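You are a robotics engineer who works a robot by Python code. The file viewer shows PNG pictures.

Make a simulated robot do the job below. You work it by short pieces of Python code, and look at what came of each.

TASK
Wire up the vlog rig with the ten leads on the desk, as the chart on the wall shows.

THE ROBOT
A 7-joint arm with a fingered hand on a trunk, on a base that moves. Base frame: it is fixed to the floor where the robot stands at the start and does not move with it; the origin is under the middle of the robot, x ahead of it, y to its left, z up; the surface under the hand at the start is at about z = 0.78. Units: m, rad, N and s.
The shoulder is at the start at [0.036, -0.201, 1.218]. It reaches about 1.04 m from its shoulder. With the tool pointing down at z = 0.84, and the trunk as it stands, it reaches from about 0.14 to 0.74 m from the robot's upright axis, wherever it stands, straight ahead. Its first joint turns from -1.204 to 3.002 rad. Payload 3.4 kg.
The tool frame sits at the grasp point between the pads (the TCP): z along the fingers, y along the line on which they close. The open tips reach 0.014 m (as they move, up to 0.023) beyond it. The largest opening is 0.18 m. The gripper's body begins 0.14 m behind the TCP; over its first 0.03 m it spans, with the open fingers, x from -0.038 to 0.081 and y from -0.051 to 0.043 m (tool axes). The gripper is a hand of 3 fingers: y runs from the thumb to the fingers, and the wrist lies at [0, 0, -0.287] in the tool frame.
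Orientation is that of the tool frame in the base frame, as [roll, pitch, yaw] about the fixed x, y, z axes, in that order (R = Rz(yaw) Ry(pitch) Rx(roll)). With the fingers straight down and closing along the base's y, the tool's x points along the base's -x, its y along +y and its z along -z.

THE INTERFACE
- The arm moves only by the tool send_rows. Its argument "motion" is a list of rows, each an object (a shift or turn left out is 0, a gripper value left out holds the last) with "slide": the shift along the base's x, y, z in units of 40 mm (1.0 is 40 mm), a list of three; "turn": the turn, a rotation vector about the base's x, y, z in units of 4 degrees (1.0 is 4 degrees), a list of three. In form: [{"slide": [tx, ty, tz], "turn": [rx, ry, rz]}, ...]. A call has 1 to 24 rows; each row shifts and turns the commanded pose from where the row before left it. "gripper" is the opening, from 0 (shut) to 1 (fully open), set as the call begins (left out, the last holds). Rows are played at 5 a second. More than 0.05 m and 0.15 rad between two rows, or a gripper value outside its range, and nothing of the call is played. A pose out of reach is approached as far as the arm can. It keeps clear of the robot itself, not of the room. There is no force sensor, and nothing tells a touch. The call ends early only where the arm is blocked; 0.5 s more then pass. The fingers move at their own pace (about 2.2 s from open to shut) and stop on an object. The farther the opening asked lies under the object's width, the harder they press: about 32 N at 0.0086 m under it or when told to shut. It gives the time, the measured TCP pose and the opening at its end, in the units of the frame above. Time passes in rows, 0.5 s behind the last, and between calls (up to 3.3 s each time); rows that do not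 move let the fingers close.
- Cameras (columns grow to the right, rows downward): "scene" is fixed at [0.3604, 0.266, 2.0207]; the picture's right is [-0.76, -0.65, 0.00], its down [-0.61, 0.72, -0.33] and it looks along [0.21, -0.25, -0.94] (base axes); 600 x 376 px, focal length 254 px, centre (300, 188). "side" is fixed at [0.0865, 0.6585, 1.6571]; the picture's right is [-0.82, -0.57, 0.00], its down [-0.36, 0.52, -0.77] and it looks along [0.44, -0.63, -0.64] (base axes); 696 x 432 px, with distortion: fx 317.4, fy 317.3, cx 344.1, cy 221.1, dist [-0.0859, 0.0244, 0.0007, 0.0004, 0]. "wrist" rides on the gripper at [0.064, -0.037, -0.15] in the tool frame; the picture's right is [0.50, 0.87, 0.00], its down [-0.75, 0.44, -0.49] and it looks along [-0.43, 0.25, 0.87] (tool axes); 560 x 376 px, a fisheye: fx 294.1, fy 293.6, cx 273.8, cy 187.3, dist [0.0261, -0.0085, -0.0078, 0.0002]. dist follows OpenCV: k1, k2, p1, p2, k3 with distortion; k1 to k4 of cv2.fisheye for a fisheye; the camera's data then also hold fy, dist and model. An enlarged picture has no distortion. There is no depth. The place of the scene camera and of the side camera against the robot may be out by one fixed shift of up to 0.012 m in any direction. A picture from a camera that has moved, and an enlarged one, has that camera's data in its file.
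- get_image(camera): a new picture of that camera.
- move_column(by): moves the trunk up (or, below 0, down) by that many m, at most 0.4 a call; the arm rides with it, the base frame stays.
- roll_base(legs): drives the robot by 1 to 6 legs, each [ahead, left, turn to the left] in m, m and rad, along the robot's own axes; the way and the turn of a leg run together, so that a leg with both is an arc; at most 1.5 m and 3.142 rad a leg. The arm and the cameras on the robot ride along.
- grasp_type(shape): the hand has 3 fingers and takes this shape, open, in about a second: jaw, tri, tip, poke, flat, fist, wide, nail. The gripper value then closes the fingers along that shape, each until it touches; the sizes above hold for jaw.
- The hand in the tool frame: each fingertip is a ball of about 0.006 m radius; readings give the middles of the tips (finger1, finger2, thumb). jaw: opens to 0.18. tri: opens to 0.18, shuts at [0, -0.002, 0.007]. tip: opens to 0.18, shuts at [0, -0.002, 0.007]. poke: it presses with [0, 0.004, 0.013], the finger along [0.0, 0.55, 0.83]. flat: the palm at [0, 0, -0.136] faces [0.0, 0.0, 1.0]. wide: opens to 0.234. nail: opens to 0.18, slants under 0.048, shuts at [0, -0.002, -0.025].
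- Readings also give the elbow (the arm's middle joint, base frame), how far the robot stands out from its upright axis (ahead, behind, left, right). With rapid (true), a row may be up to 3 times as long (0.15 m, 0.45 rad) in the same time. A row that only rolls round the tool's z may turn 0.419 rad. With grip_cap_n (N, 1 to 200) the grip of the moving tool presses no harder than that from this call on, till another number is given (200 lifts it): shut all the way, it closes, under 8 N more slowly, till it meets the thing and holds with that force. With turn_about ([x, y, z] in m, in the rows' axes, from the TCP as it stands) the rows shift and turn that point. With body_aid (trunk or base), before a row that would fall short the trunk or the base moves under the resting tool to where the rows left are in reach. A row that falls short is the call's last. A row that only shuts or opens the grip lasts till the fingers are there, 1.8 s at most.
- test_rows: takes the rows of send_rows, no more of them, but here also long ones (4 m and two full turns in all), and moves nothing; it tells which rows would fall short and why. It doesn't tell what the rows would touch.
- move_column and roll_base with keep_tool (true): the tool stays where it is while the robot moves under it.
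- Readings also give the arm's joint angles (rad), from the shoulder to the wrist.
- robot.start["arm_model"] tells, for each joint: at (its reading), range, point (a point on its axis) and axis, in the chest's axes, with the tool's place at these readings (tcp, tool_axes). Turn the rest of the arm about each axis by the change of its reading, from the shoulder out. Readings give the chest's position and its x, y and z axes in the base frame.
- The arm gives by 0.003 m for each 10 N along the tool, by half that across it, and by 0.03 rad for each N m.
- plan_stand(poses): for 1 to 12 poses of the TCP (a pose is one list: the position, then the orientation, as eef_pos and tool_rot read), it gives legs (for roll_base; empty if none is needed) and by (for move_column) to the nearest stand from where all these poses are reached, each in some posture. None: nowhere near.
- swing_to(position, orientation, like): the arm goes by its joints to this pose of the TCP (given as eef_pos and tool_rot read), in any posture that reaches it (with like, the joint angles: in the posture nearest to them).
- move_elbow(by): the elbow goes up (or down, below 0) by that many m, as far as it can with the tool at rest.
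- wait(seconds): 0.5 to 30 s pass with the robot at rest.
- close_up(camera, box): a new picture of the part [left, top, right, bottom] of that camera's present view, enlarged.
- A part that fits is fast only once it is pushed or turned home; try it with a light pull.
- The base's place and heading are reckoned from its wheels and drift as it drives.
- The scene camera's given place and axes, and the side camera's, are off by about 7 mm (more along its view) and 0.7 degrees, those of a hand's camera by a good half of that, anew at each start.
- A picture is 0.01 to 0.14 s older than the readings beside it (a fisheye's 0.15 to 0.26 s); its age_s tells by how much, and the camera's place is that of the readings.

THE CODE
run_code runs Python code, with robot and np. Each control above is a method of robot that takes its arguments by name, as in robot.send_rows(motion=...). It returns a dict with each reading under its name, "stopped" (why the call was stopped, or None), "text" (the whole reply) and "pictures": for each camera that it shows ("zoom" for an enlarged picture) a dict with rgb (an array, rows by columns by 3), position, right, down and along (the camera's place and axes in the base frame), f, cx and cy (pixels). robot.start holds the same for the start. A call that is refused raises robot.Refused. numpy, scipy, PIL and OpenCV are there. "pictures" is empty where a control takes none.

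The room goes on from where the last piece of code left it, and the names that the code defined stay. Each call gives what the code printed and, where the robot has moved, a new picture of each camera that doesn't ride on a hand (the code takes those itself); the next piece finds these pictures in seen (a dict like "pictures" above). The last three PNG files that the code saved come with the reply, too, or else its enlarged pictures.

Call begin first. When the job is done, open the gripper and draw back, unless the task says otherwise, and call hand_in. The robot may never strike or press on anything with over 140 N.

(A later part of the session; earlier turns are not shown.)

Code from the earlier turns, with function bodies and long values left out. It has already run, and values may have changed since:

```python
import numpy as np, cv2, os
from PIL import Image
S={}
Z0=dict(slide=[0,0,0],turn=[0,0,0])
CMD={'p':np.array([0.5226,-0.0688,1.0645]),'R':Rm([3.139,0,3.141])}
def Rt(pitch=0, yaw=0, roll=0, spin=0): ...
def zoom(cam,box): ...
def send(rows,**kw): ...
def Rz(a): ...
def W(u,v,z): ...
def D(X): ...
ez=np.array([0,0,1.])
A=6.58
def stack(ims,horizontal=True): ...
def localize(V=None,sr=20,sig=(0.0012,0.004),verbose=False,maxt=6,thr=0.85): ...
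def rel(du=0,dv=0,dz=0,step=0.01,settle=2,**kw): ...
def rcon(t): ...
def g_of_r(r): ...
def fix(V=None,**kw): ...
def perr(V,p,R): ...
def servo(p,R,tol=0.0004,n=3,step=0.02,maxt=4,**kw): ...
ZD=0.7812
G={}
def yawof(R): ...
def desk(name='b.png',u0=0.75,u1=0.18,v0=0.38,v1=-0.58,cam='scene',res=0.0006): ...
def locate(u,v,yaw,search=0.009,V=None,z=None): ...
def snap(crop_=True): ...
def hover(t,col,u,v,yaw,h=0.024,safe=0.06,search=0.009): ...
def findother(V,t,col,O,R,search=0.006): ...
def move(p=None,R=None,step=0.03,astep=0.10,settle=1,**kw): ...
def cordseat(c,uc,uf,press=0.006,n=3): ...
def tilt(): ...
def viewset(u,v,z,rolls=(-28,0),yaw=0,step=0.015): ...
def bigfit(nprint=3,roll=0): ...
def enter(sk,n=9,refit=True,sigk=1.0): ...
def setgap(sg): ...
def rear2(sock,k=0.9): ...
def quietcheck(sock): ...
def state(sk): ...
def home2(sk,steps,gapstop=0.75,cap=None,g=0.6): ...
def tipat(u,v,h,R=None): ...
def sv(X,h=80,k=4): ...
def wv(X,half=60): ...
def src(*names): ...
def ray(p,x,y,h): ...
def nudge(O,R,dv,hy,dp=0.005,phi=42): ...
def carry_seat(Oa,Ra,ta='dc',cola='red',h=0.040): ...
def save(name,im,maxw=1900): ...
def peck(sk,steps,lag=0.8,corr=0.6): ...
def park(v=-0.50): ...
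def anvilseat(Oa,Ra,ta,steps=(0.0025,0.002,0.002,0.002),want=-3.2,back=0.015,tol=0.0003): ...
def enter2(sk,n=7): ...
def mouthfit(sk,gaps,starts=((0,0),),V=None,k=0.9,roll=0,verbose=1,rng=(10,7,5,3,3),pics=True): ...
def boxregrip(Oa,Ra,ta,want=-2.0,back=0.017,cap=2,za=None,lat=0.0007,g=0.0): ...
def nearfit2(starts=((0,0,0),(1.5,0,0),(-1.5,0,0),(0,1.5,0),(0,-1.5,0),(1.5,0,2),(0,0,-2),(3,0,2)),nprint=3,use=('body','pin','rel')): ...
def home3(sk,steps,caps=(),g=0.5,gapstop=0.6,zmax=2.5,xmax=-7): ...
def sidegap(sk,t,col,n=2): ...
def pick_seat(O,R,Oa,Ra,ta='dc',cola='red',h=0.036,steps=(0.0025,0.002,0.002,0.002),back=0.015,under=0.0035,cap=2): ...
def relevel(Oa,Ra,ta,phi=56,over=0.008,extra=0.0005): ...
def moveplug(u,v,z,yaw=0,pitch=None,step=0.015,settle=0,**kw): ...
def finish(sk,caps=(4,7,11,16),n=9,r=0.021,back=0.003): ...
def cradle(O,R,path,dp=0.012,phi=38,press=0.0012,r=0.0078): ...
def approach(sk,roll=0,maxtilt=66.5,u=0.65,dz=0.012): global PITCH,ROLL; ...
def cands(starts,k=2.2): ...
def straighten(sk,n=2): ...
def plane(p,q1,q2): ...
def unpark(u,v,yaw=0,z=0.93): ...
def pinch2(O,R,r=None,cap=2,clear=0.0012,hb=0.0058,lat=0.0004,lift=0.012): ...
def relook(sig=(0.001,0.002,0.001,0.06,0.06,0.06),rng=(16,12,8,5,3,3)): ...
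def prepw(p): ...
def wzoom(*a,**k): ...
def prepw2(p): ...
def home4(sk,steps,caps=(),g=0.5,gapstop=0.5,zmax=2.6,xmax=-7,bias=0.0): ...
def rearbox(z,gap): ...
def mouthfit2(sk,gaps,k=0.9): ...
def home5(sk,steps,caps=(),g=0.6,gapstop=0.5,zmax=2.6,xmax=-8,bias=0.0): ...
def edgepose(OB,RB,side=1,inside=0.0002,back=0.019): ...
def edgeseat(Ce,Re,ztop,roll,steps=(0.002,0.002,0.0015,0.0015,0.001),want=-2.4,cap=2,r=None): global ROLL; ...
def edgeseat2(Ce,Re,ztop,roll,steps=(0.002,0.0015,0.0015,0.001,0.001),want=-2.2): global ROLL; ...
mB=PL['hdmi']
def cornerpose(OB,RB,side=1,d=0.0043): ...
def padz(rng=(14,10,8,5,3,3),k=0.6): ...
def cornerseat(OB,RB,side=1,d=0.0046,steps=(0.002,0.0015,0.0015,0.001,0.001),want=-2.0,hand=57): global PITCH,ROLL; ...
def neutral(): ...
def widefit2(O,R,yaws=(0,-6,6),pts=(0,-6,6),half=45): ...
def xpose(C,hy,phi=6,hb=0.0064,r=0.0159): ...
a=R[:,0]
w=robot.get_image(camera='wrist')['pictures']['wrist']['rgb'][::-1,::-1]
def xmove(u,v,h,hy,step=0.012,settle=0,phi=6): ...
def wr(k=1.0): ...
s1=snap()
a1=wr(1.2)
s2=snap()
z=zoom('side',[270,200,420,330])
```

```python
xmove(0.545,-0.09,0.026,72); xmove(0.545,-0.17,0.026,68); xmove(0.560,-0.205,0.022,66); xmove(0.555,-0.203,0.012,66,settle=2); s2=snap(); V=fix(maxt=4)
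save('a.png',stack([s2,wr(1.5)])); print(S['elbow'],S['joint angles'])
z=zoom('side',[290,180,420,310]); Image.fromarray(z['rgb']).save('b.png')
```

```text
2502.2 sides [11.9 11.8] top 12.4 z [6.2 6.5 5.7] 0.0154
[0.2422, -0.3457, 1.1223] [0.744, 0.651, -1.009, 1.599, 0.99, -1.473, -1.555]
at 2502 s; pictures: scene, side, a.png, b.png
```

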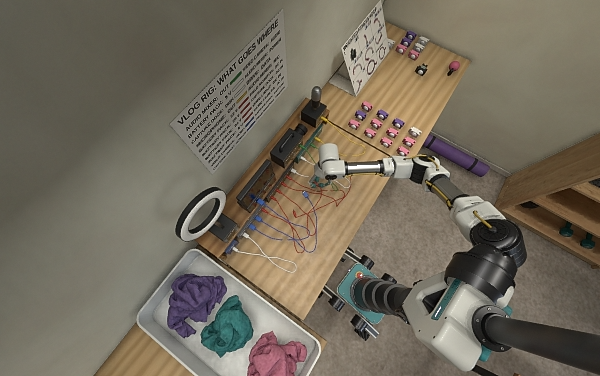

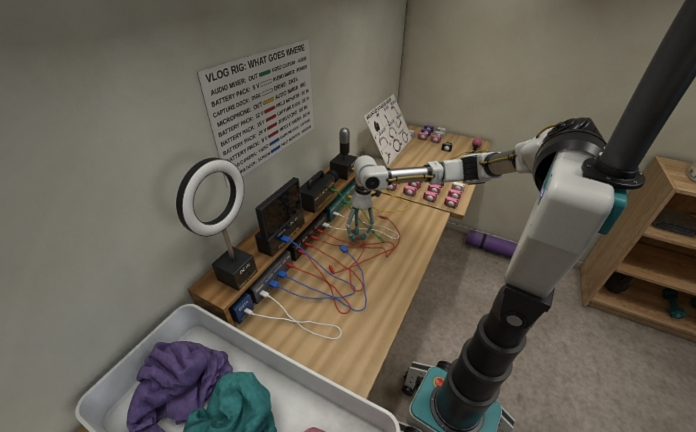

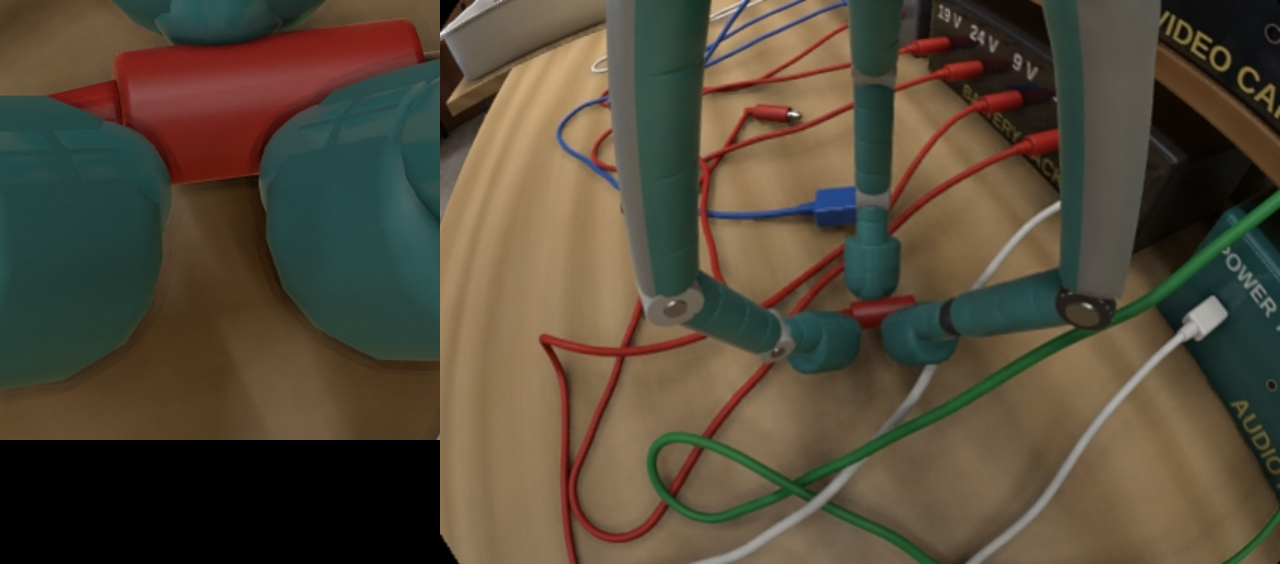

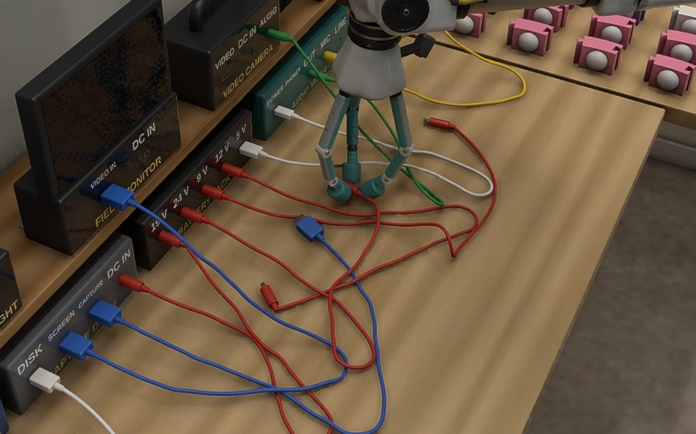

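```python
xmove(0.560,-0.207,0.008,68); xmove(0.558,-0.206,0.0015,68,step=0.003,settle=2); s1=snap()
send([Z0],gripper=g_of_r(0.021),grip_cap_n=3); send([Z0]*2); s2=snap(); rel(dz=0.03,step=0.008); V=fix(maxt=4)
O,R,im=locate(0.574,-0.212,-15,search=0.012,V=V); save('a.png',stack([s1,s2,im])); save('b.png',wr(1.5))
```

```text
2504.4 sides [11.4 11.3] top 12.4 z [5.3 6.5 6.7] 0.0155
2506.1 sides [21.4 22.3] top 22.3 z [7.2 8.2 7.1] 0.0298
 coarse [ 574.2 -213.2  -19. ] -0.84
 fit 0body:147/154 sd [0.09 0.17 0.33 0.01 0.94 0.51]
O [ 575.1 -213.7  787.8] yaw -17.7 pitch(up) -1.1 roll 0.0
at 2508 s; pictures: scene, side, a.png, b.png
```

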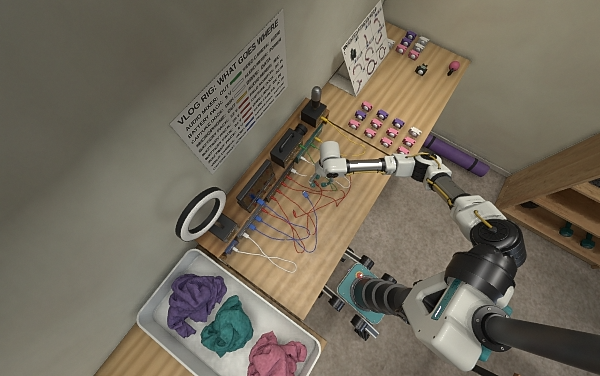

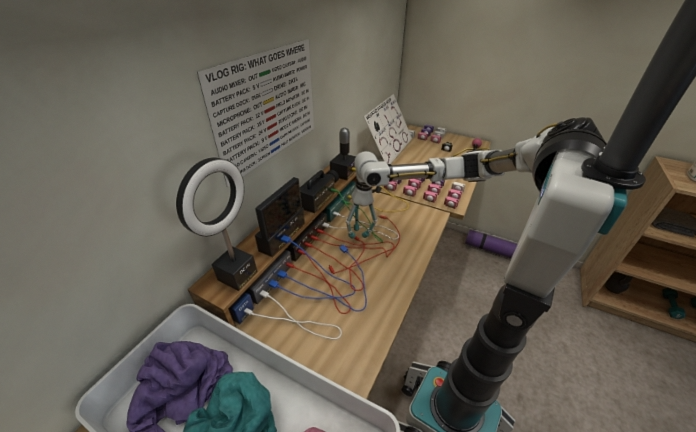

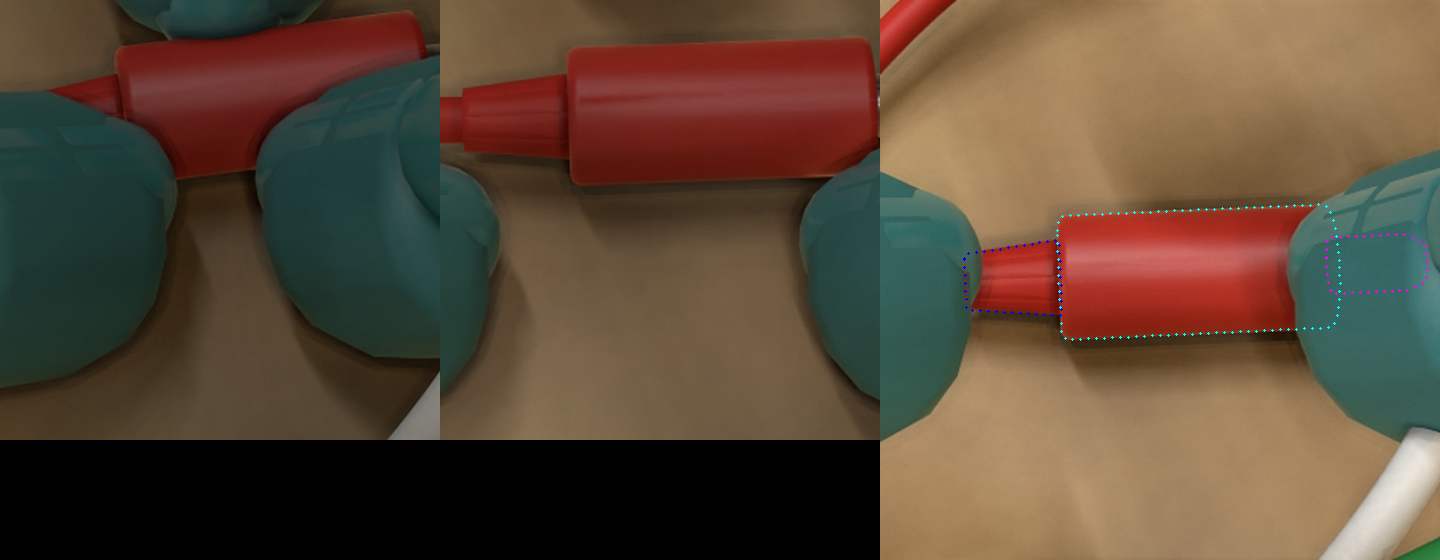

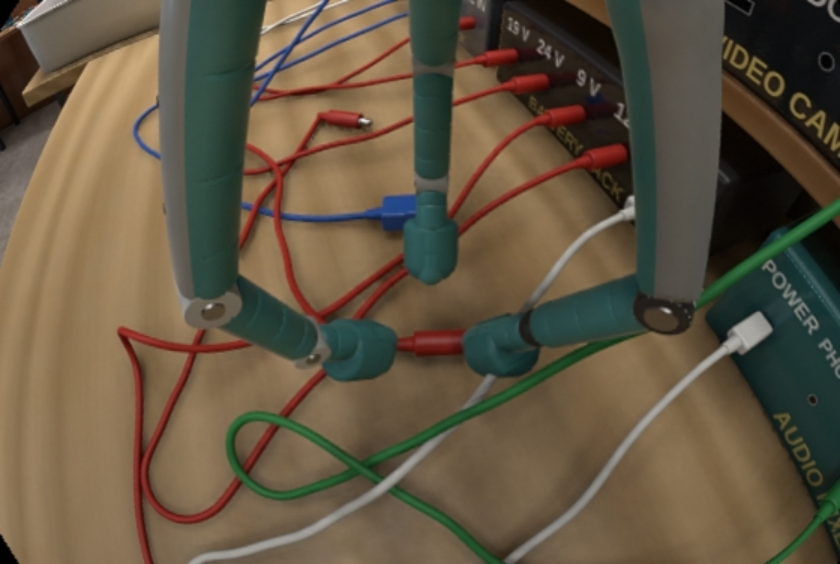

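```python
xmove(0.545,-0.195,0.07,60,step=0.02); xmove(0.54,-0.19,0.14,20,step=0.03,phi=20); park(-0.48); print(S['elbow']); desk('b.png',v0=0.2,v1=-0.42,u1=0.35,res=0.0004)
```

```text
[0.0408, -0.4951, 1.218]
at 2518 s; pictures: scene, side, b.png
```

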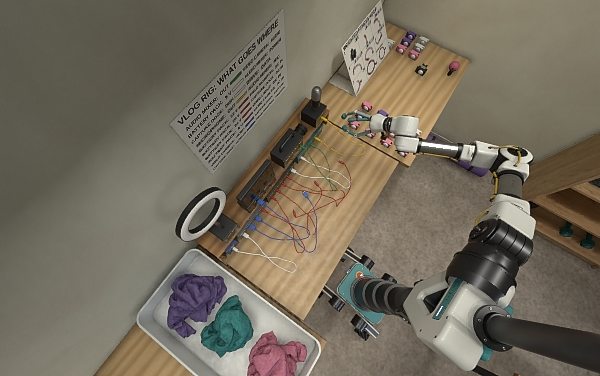

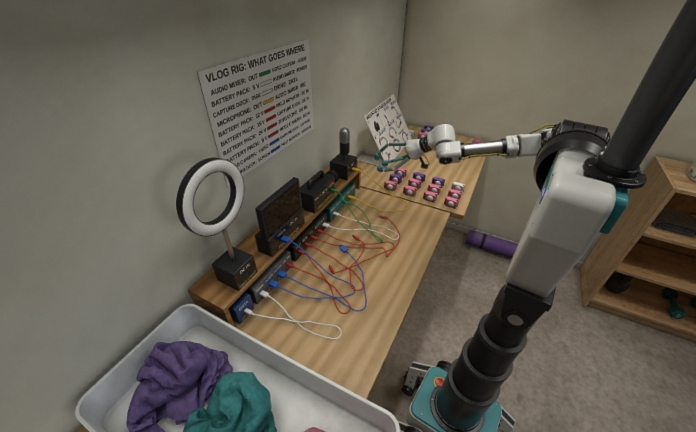

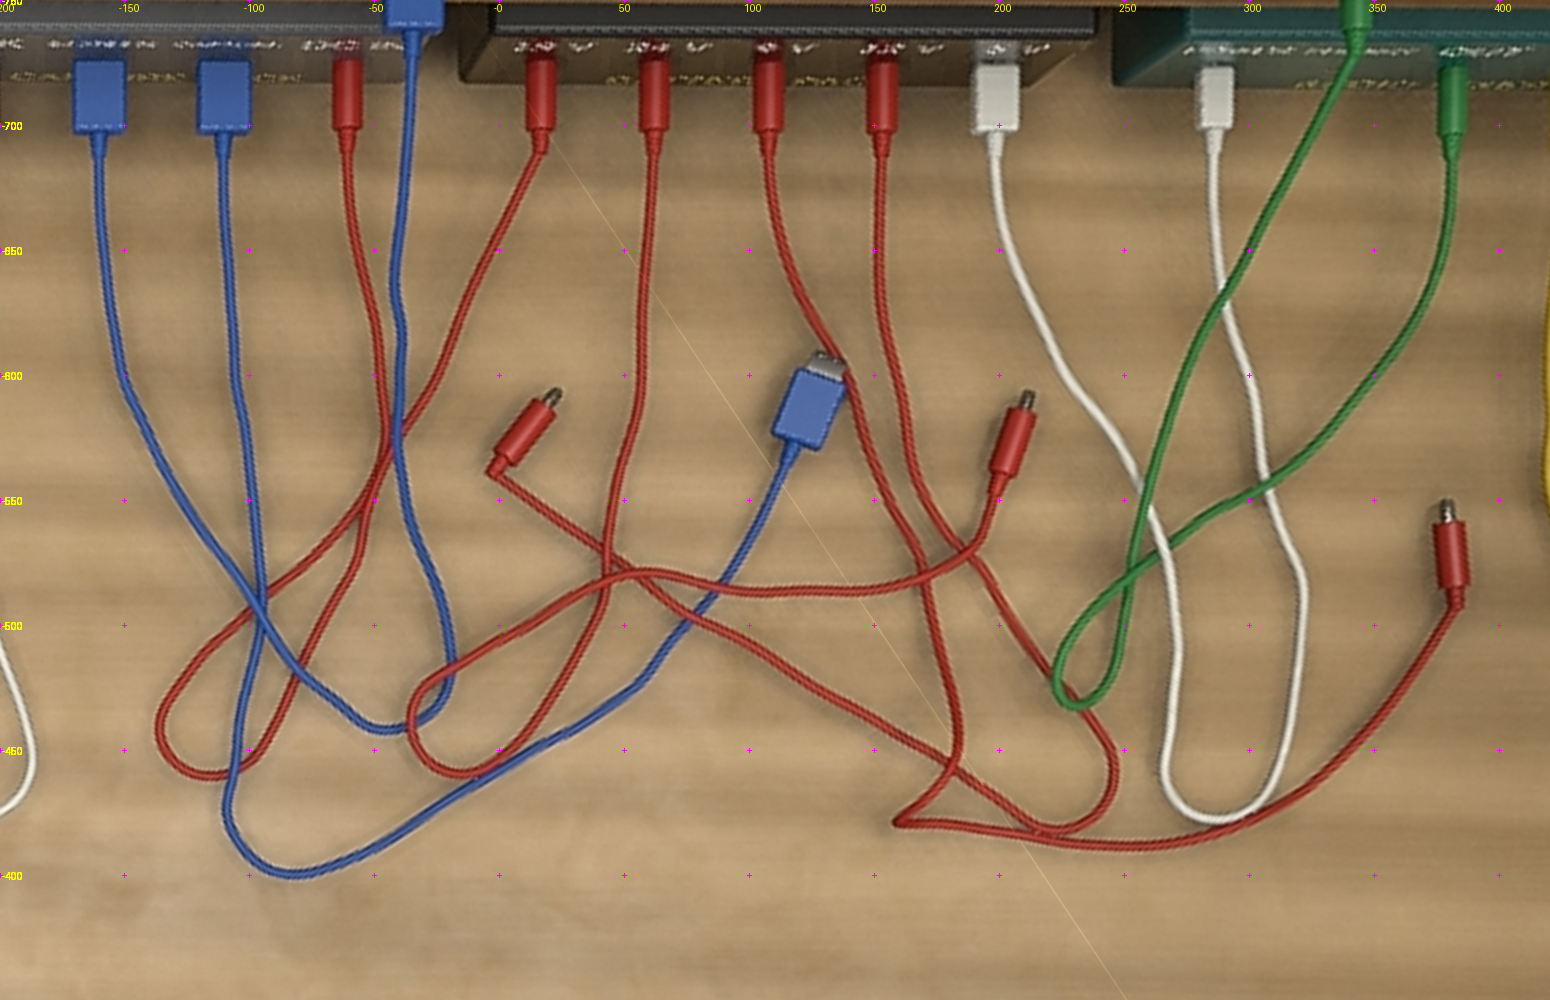

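```python
unpark(0.56,-0.08,yaw=5,z=0.95); V=fix(maxt=4); G.update(t='dc',col='red'); send([Z0],gripper=g_of_r(0.021),grip_cap_n=4)
xmove(0.555,-0.03,0.12,30,step=0.03); xmove(0.562,-0.018,0.045,50,step=0.015,settle=3); V=fix(maxt=4); print(V['n'],S['elbow'])
O,R,im=locate(0.580,-0.020,-40,search=0.012,V=V); save('a.png',stack([im,wr(1.5)]))
```

```text
34 [0.2812, -0.2394, 1.092]
 coarse [575.7 -23.7 -38.1] -0.87
 fit 0body:179/187 0pin:22/23 sd [0.13 0.13 0.33 0.01 0.83 0.43]
O [575.4 -23.9 787.5] yaw -38.3 pitch(up) 0.1 roll 0.0
at 2528 s; pictures: scene, side, a.png
```

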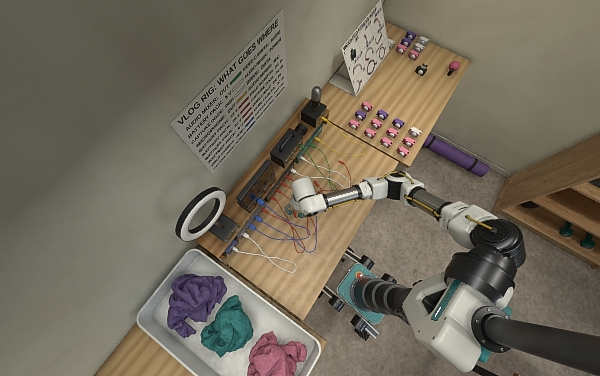

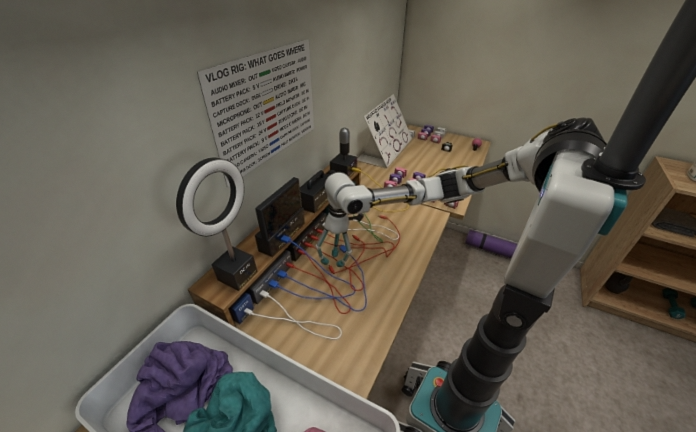

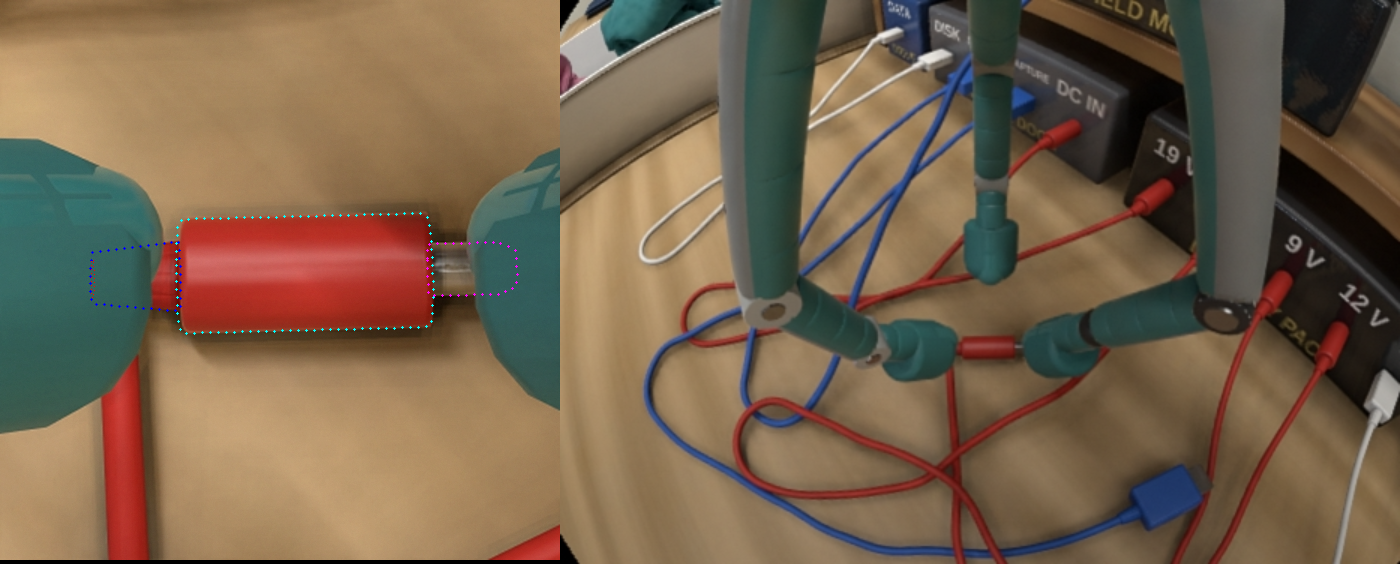

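```python
def xgrab(O,R,off=0.0131,r=0.0105,cap=5,ro=0.0195):
    a=R[:,0]; C=O-a*off; hy=yawof(R)+90; pg,Rg=xpose(C,hy); send([Z0],gripper=g_of_r(ro))
    V=servo(pg+ez*0.016,Rg,n=2,step=0.01,tol=0.001)
    V=servo(pg+ez*0.001,Rg,n=1,step=0.004,tol=0.001); move(pg-ez*0.0005,Rg,settle=2); s2=snap(); V=localize(maxt=4); print(perr(V,pg,Rg))
    send([Z0],gripper=g_of_r(r+0.002),grip_cap_n=cap-1); send([Z0]*4); send([Z0],gripper=g_of_r(r),grip_cap_n=cap); send([Z0]*4); s3=snap()
    rel(dz=0.004,step=0.002,settle=2); s4=snap(); return stack([s2,s3,s4]),D(C),hy
im,C,hy=xgrab(O,R,off=0.0128); save('a.png',im); print(C,hy)
```

```text
servo [-0.49  1.29  0.22] [ 0.25 -0.2   0.03] 25
 servo [ 0.05 -0.07 -0.54] [-0.37  0.01  0.03] 26
 servo [ 0.35 -0.5   0.83] [0.19 0.37 0.08] 20
2534.5 sides [20.6 19.6] top 20.6 z [6.8 8.3 8.1] 0.0268
(array([0.38, 0.86, 1.62]), array([ 0.27, -0.08,  0.01]))
2539.3 sides [11.3 10.1] top 14.4 z [6.4 7.1 5.7] 0.0147
2540.4 sides [11.6 10.1] top 14.4 z [5.8 7.1 5.7] 0.0147
[ 0.5653 -0.0159  0.7874] 51.731524688145555
at 2540 s; pictures: scene, side, a.png
```

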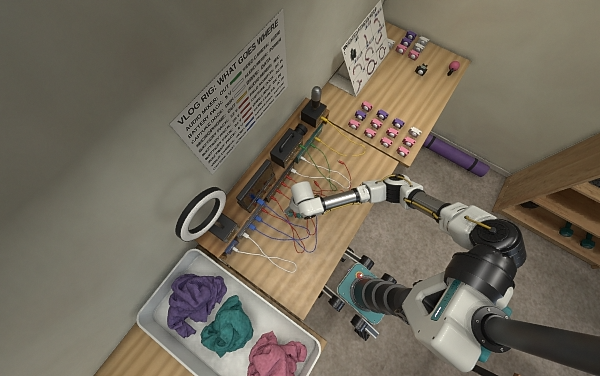

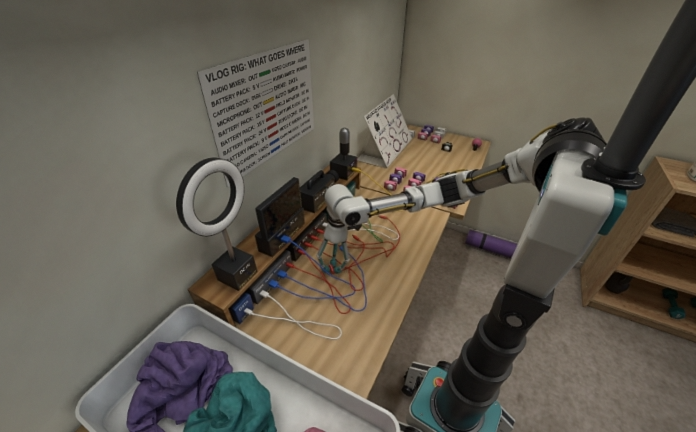

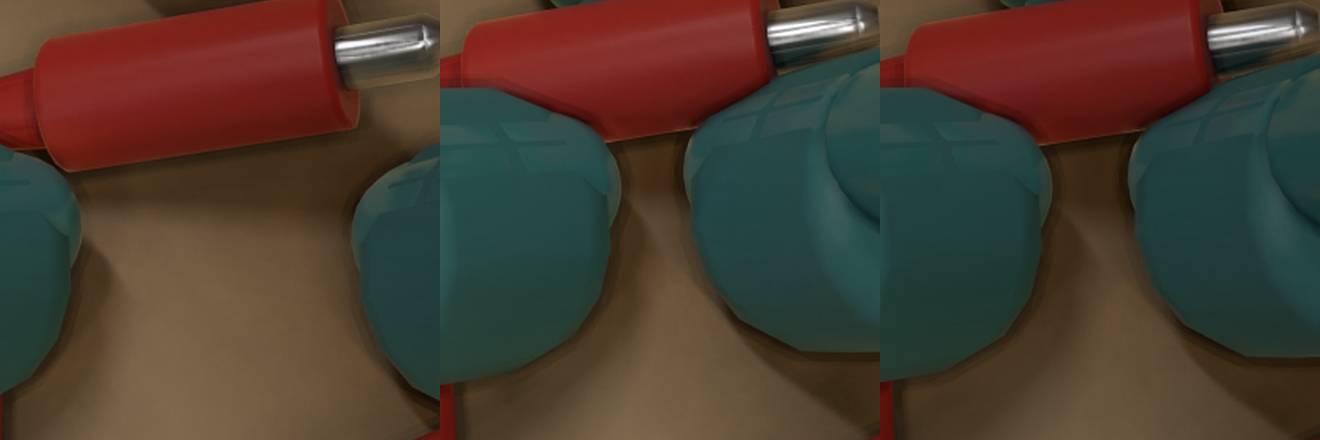

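```python
xmove(0.578,-0.020,0.006,75,step=0.006); xmove(0.597,-0.021,0.006,98,step=0.006); xmove(0.595,-0.021,0.001,98,step=0.003,settle=2); s1=snap(); print(S['joint angles'])
send([Z0],gripper=g_of_r(0.020),grip_cap_n=3); send([Z0]*2); s2=snap(); rel(dz=0.012,step=0.006,settle=0); rel(dv=-0.01,dz=0.025,step=0.008); V=fix(maxt=4)
O,R,im=locate(0.604,-0.018,10,search=0.012,V=V); save('a.png',stack([s1,s2,im])); save('b.png',wr(1.5))
```

```text
2544.7 sides [11.6 11. ] top 14.4 z [5.8 7.1 5.8] 0.0152
[0.915, 0.302, -1.236, 1.346, 1.014, -1.45, -1.934]
2547.0 sides [21.  20.3] top 21.0 z [7.  7.5 6.9] 0.0297
 coarse [607.9 -17.4  11.5] -0.88
 fit 0body:181/187 0pin:20/30 sd [0.07 0.18 0.32 0.01 0.83 0.49]
O [607.7 -17.6 787.3] yaw 11.9 pitch(up) 0.1 roll -0.0
at 2549 s; pictures: scene, side, a.png, b.png
```

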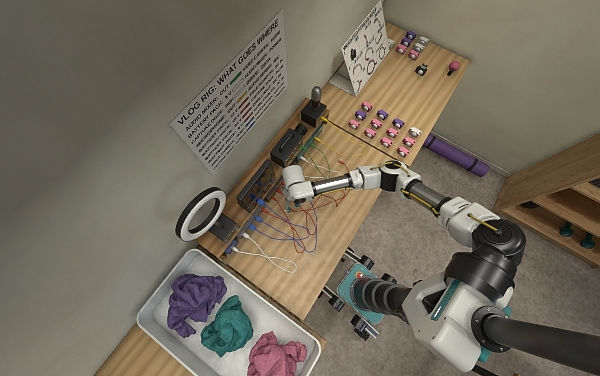

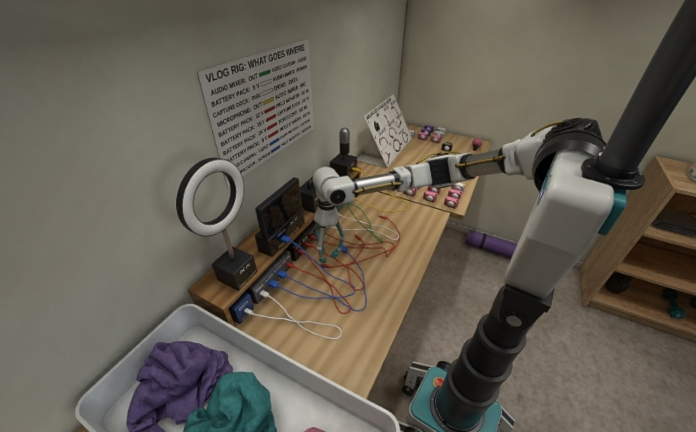

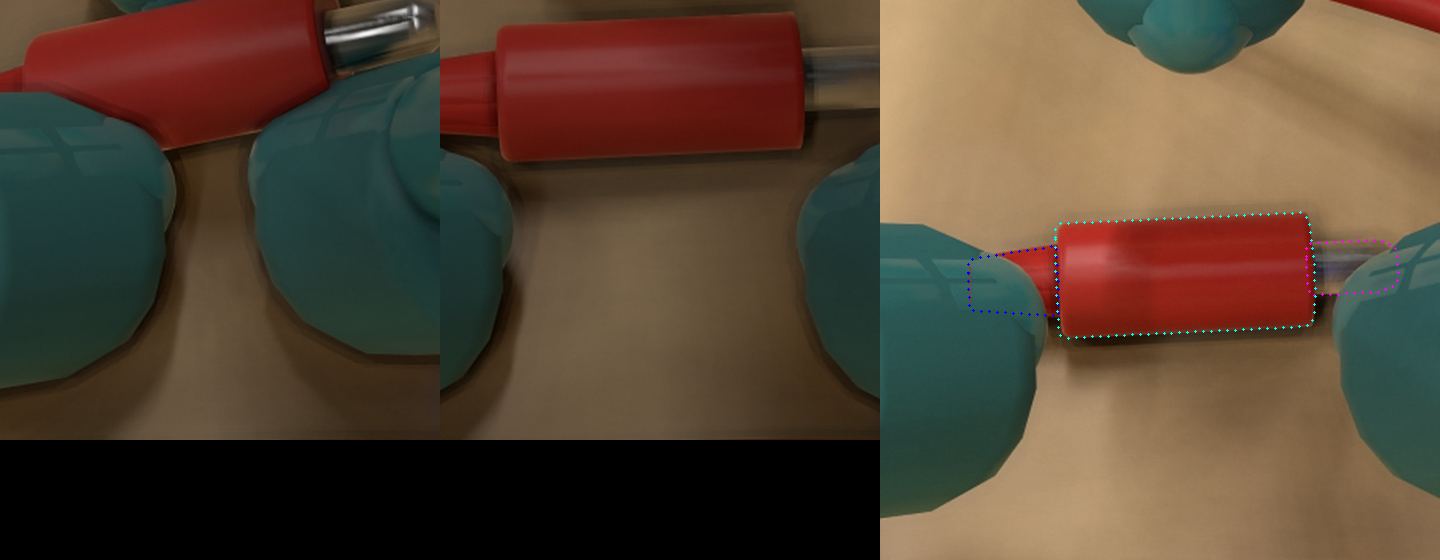

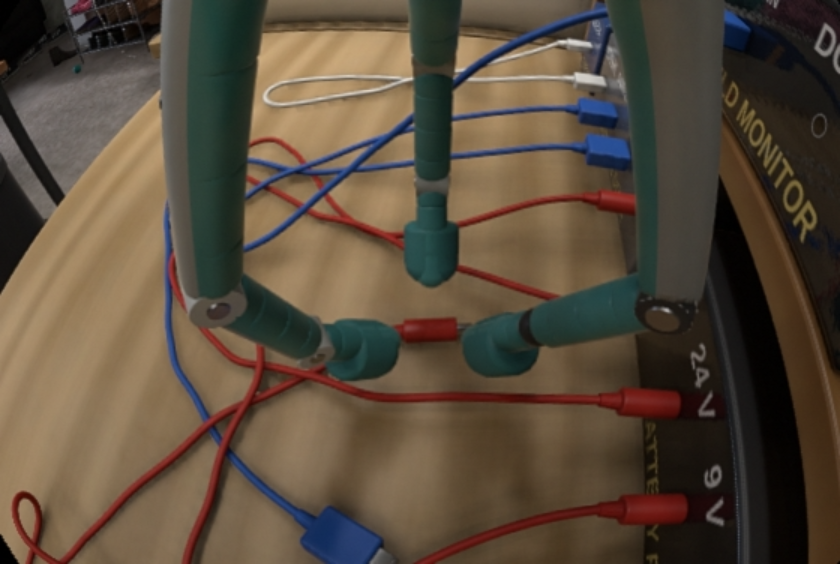

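```python
xmove(0.575,-0.05,0.08,80,step=0.02); xmove(0.56,-0.06,0.13,30,step=0.03,phi=20); move(W(0.57,-0.04,0.90),Rt(55,A+12,0,30),settle=1); print(S['elbow'],S['joint angles']); fix(maxt=4)
O,R,im=hover('dc','red',0.6077,-0.0176,12,search=0.005); save('a.png',stack([im,wr(1.5)]))
```

```text
[0.0955, -0.2972, 1.0079] [0.18, 0.506, -0.881, 2.019, -0.18, -0.972, -0.243]
 coarse [606.4 -17.3  11.9] -0.88
 fit 0body:136/138 0rel:46/47 sd [0.46 0.1  0.13 0.01 0.17 0.09]
O [607.4 -17.1 786.9] yaw 11.9 pitch(up) 0.3 roll -0.0
at 2559 s; pictures: scene, side, a.png
```

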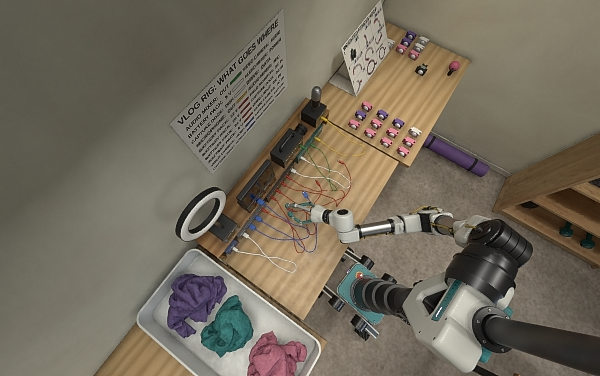

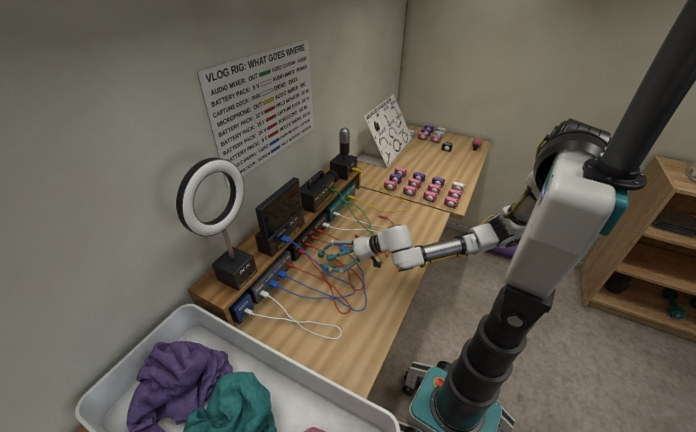

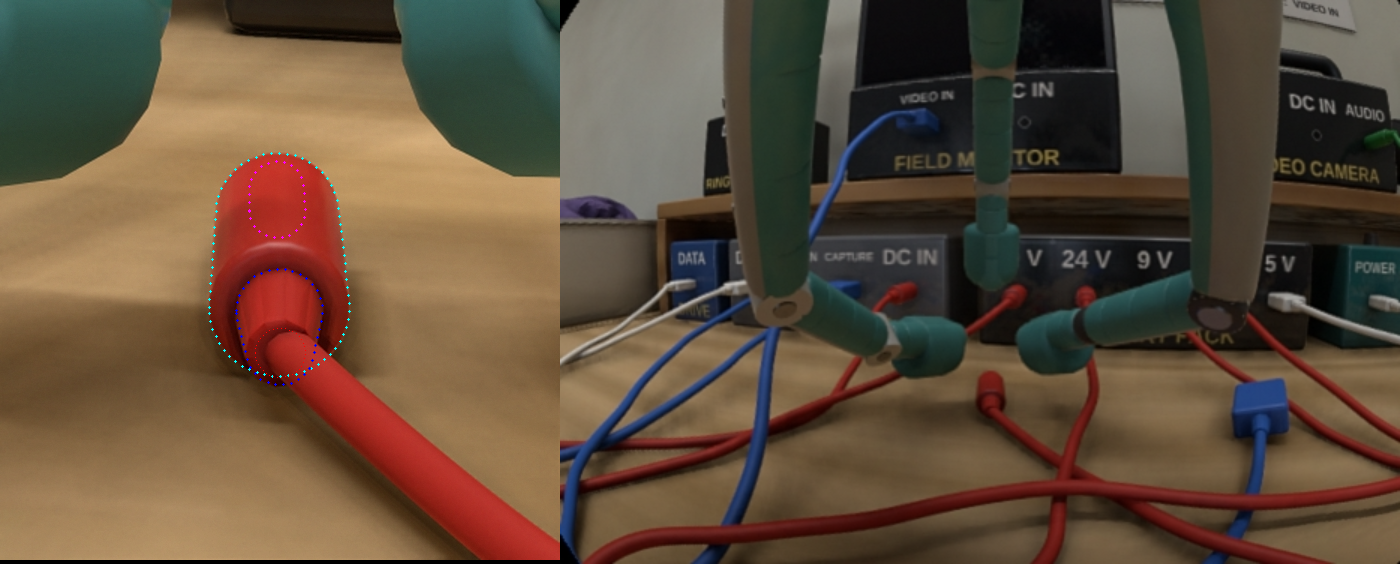

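```python
sk='mon.DC'
im=pinch2(O,R,hb=0.0054,lat=0.0003,r=rcon('dc')-0.0027,cap=6,lift=0.008); save('a.png',im)
a=padz(); save('b.png',a)
```

```text
servo [ 1.38 -0.52  0.28] [ 0.11 -0.05 -0.17] 55
 servo [ 0.27 -0.28 -0.08] [-0.28 -0.24 -0.17] 55
 servo [-0.65  1.71  0.36] [0.09 0.03 0.26] 63
 servo [ 0.57  0.   -0.18] [0.07 0.03 0.16] 60
 down (array([ 0.07, -0.59,  0.97]), array([ 0.1 , -0.11, -0.33])) [15.5 15.4 14.1]
 fit 0body:129/129 0rel:48/48 sd [0.44 0.09 0.07 0.01 0.14 0.09]
O [607.  -17.2 786.9] yaw 11.8 pitch(up) 0.2 roll 0.0
 fit 0body:22/25 0rel:43/44 sd [0.65 0.14 0.12 0.01 0.23 0.16]
balls in plug frame [[-18.3, 11.7, 2.5], [-13.3, -0.6, 11.5], [-18.1, -8.8, 1.6]]
[12.4  6.9  9.4] [-1.03 -0.44 -0.76]
2571.7 sc 220 O [608.8 -18.3 794.6] yaw 8.2 pitch(up) -2.3 roll 0.0 [12.4  6.  10.8] n 53
balls in plug frame [[-19.3, 11.8, 2.8], [-14.9, 0.4, 11.0], [-19.6, -9.3, 0.0]]
2571.7 O [609.  -18.4 794.9] yaw 8.5 pitch(up) -2.6 roll -0.1 pads z 2.9 0.1 x -19.6 top z 11.0 [12.4  6.  10.8]
at 2572 s; pictures: scene, side, a.png, b.png
```

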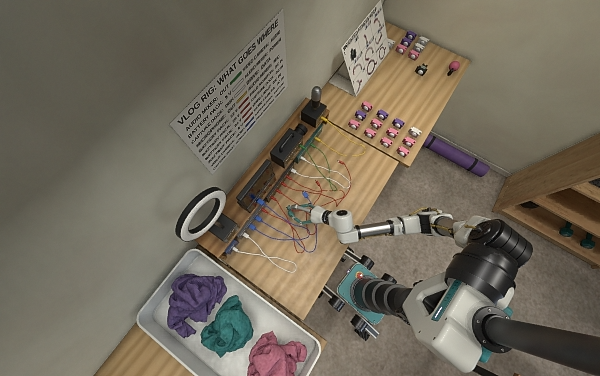

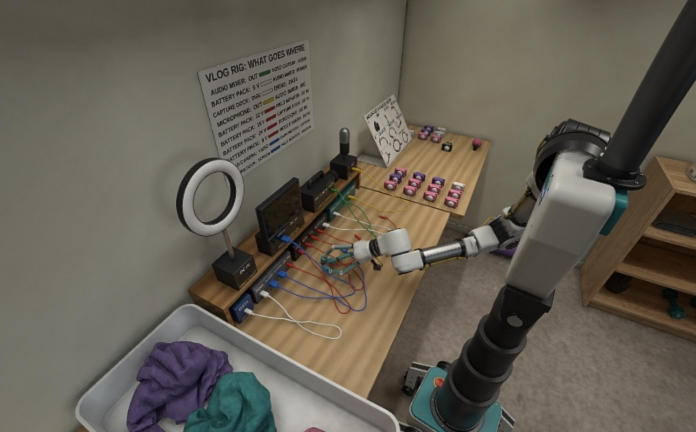

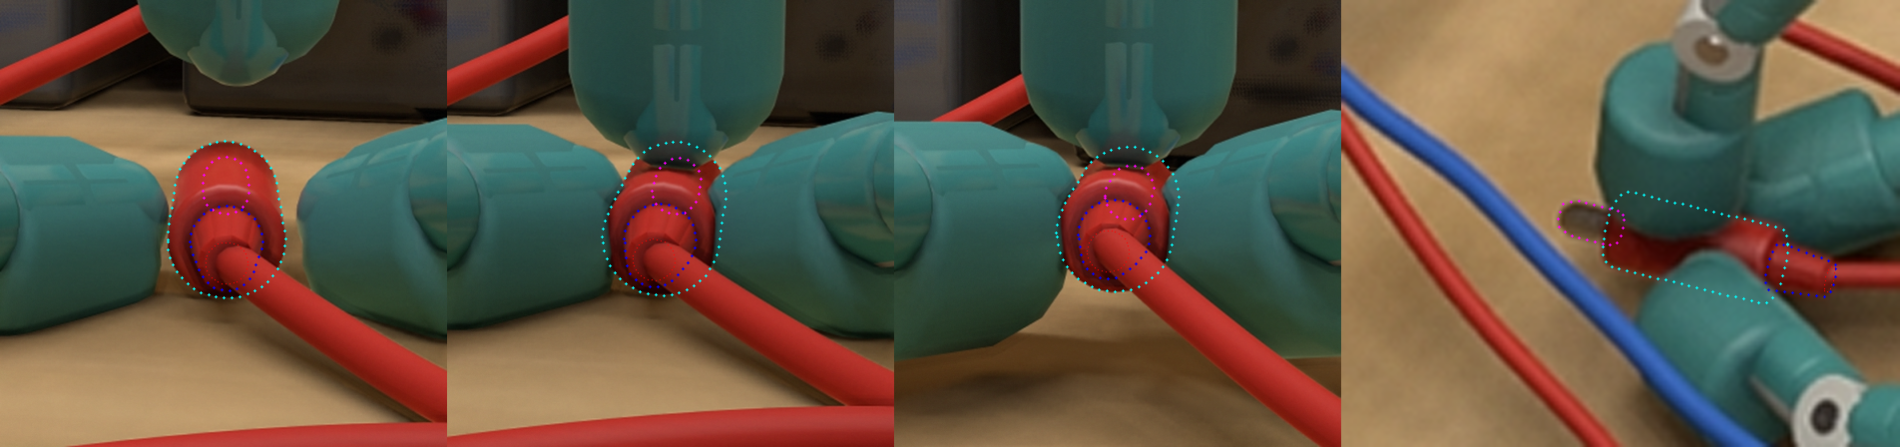

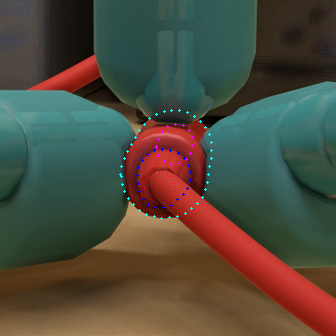

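```python
ROLL=0;PITCH=-2
ims=[]
moveplug(0.600,-0.03,ZD+0.026,5,step=0.008,settle=1); ims.append(padz())
moveplug(0.585,-0.10,ZD+0.028,-3,step=0.012,settle=1); ims.append(padz())
if ims[-1] is not None:
    moveplug(0.575,-0.16,ZD+0.030,-10,step=0.012,settle=1); ims.append(padz())
save('a.png',stack([i for i in ims if i is not None])); save('b.png',wr(1.5))
z=zoom('side',[290,180,420,310]); Image.fromarray(z['rgb']).save('c.png')
```

```text
2573.0 O [599.5 -29.7 806.9] yaw 4.6 pitch(up) -2.2 roll 0.1 pads z 2.8 0.1 x -19.5 top z 11.1 [12.4  6.  10.8]
2574.7 O [585.9 -97.7 809. ] yaw -2.5 pitch(up) -2.2 roll -0.2 pads z 2.8 0.1 x -19.5 top z 11.1 [12.4  6.  10.8]
2576.5 O [ 577.1 -162.1  812.7] yaw -10.3 pitch(up) -1.5 roll -0.1 pads z 2.9 0.2 x -19.5 top z 11.1 [12.4  6.  10.8]
at 2577 s; pictures: scene, side, a.png, b.png, c.png
```

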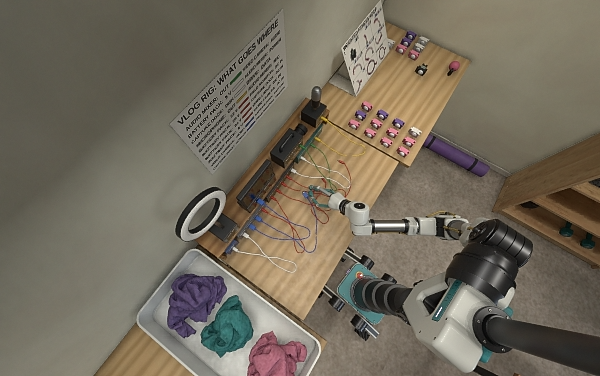

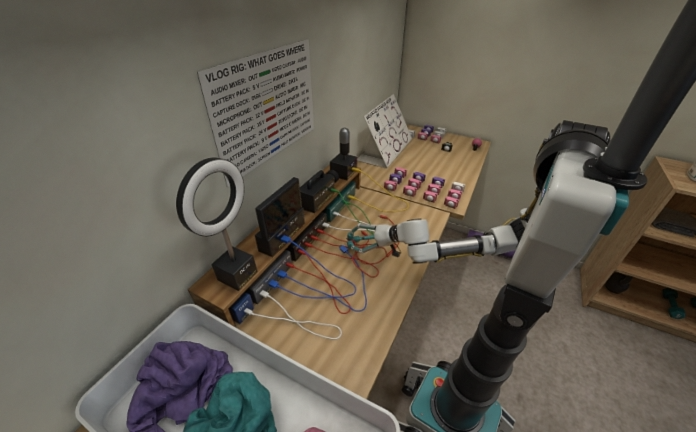

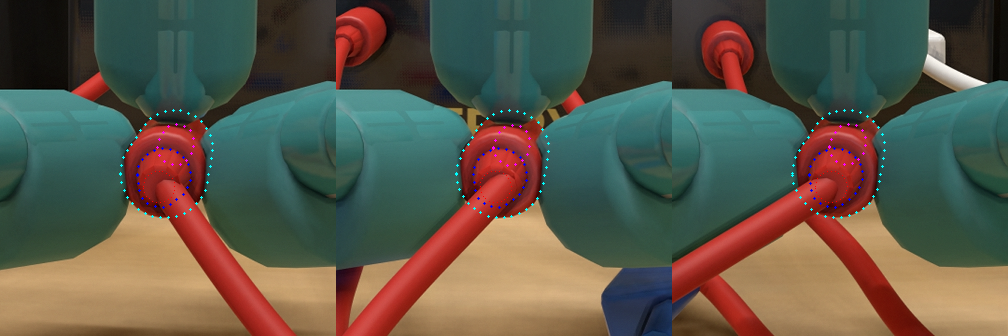

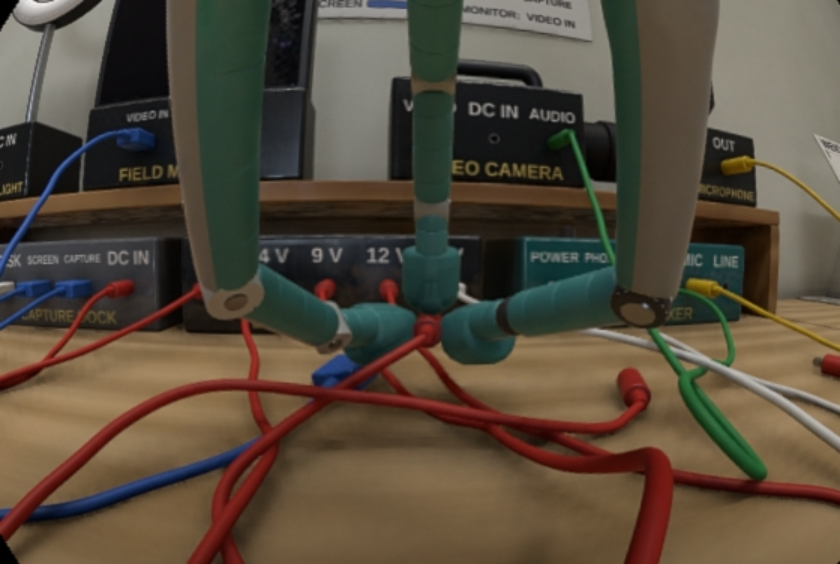

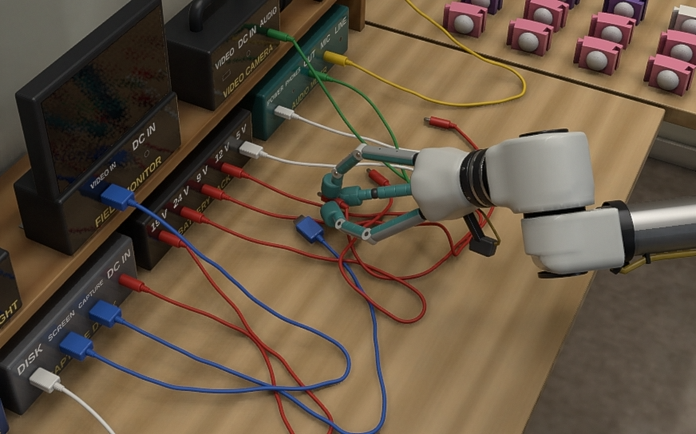

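```python
V=fix(maxt=4); G['V']=V
Oa,Ra,a=findother(V,'dc','red',W(0.572,-0.228,ZD),Rz(A+0),search=0.014); save('a.png',a)
```

```text
coarse [ 554.8 -252.   -23.9] -0.87
 fit 0body:105/105 0rel:38/39 sd [0.56 0.37 0.16 0.01 0.2  0.15]
O [ 554.6 -252.   787.2] yaw -24.0 pitch(up) 0.3 roll 0.0
at 2577 s; pictures: a.png
```

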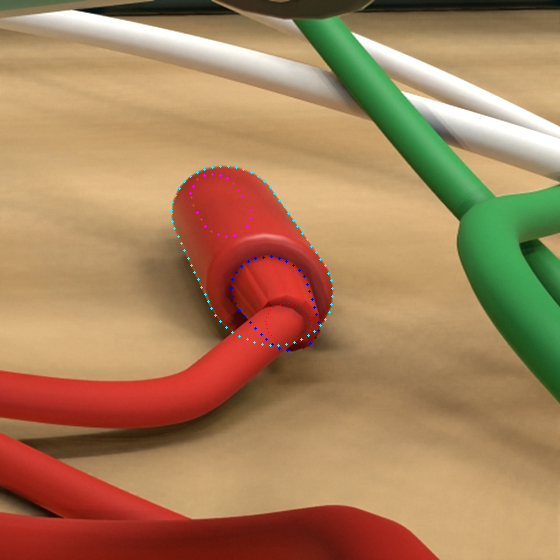

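```python
moveplug(0.570,-0.150,ZD+0.036,12,step=0.01); moveplug(0.566,-0.142,ZD+0.040,24,step=0.01,settle=2); a=padz()
V=G['V']; print(mB)
keep=dict(G)
OB,RB,b=findother(V,'hdmi','blue',W(0.592,-0.129,ZD),Rz(A-18),search=0.008)
save('a.png',stack([a,b,wr(1.2)]))
```

```text
2580.1 O [ 565.4 -141.9  820.4] yaw 24.0 pitch(up) -3.1 roll -0.2 pads z 3.0 0.3 x -19.5 top z 11.3 [12.4  6.  10.8]
{'kind': 'box', 'L': 0.0278, 'w': 0.02085, 'h': 0.0122, 'lp': 0.0089, 'pw': 0.014, 'ph': 0.0044, 'dp': 0.021, 'r0': 0.0036, 'r1': 0.0028, 'lr': 0.0093, 'rc': 0.002, 'rr': 0.0021}
 coarse [ 594.1 -125.7  -15. ] -0.74
 fit 0body:122/140 0pin:15/21 sd [1.01 0.47 0.31 0.37 0.38 0.88]
O [ 601.  -123.8  786.9] yaw -19.4 pitch(up) 4.7 roll -7.8
at 2580 s; pictures: scene, side, a.png
```

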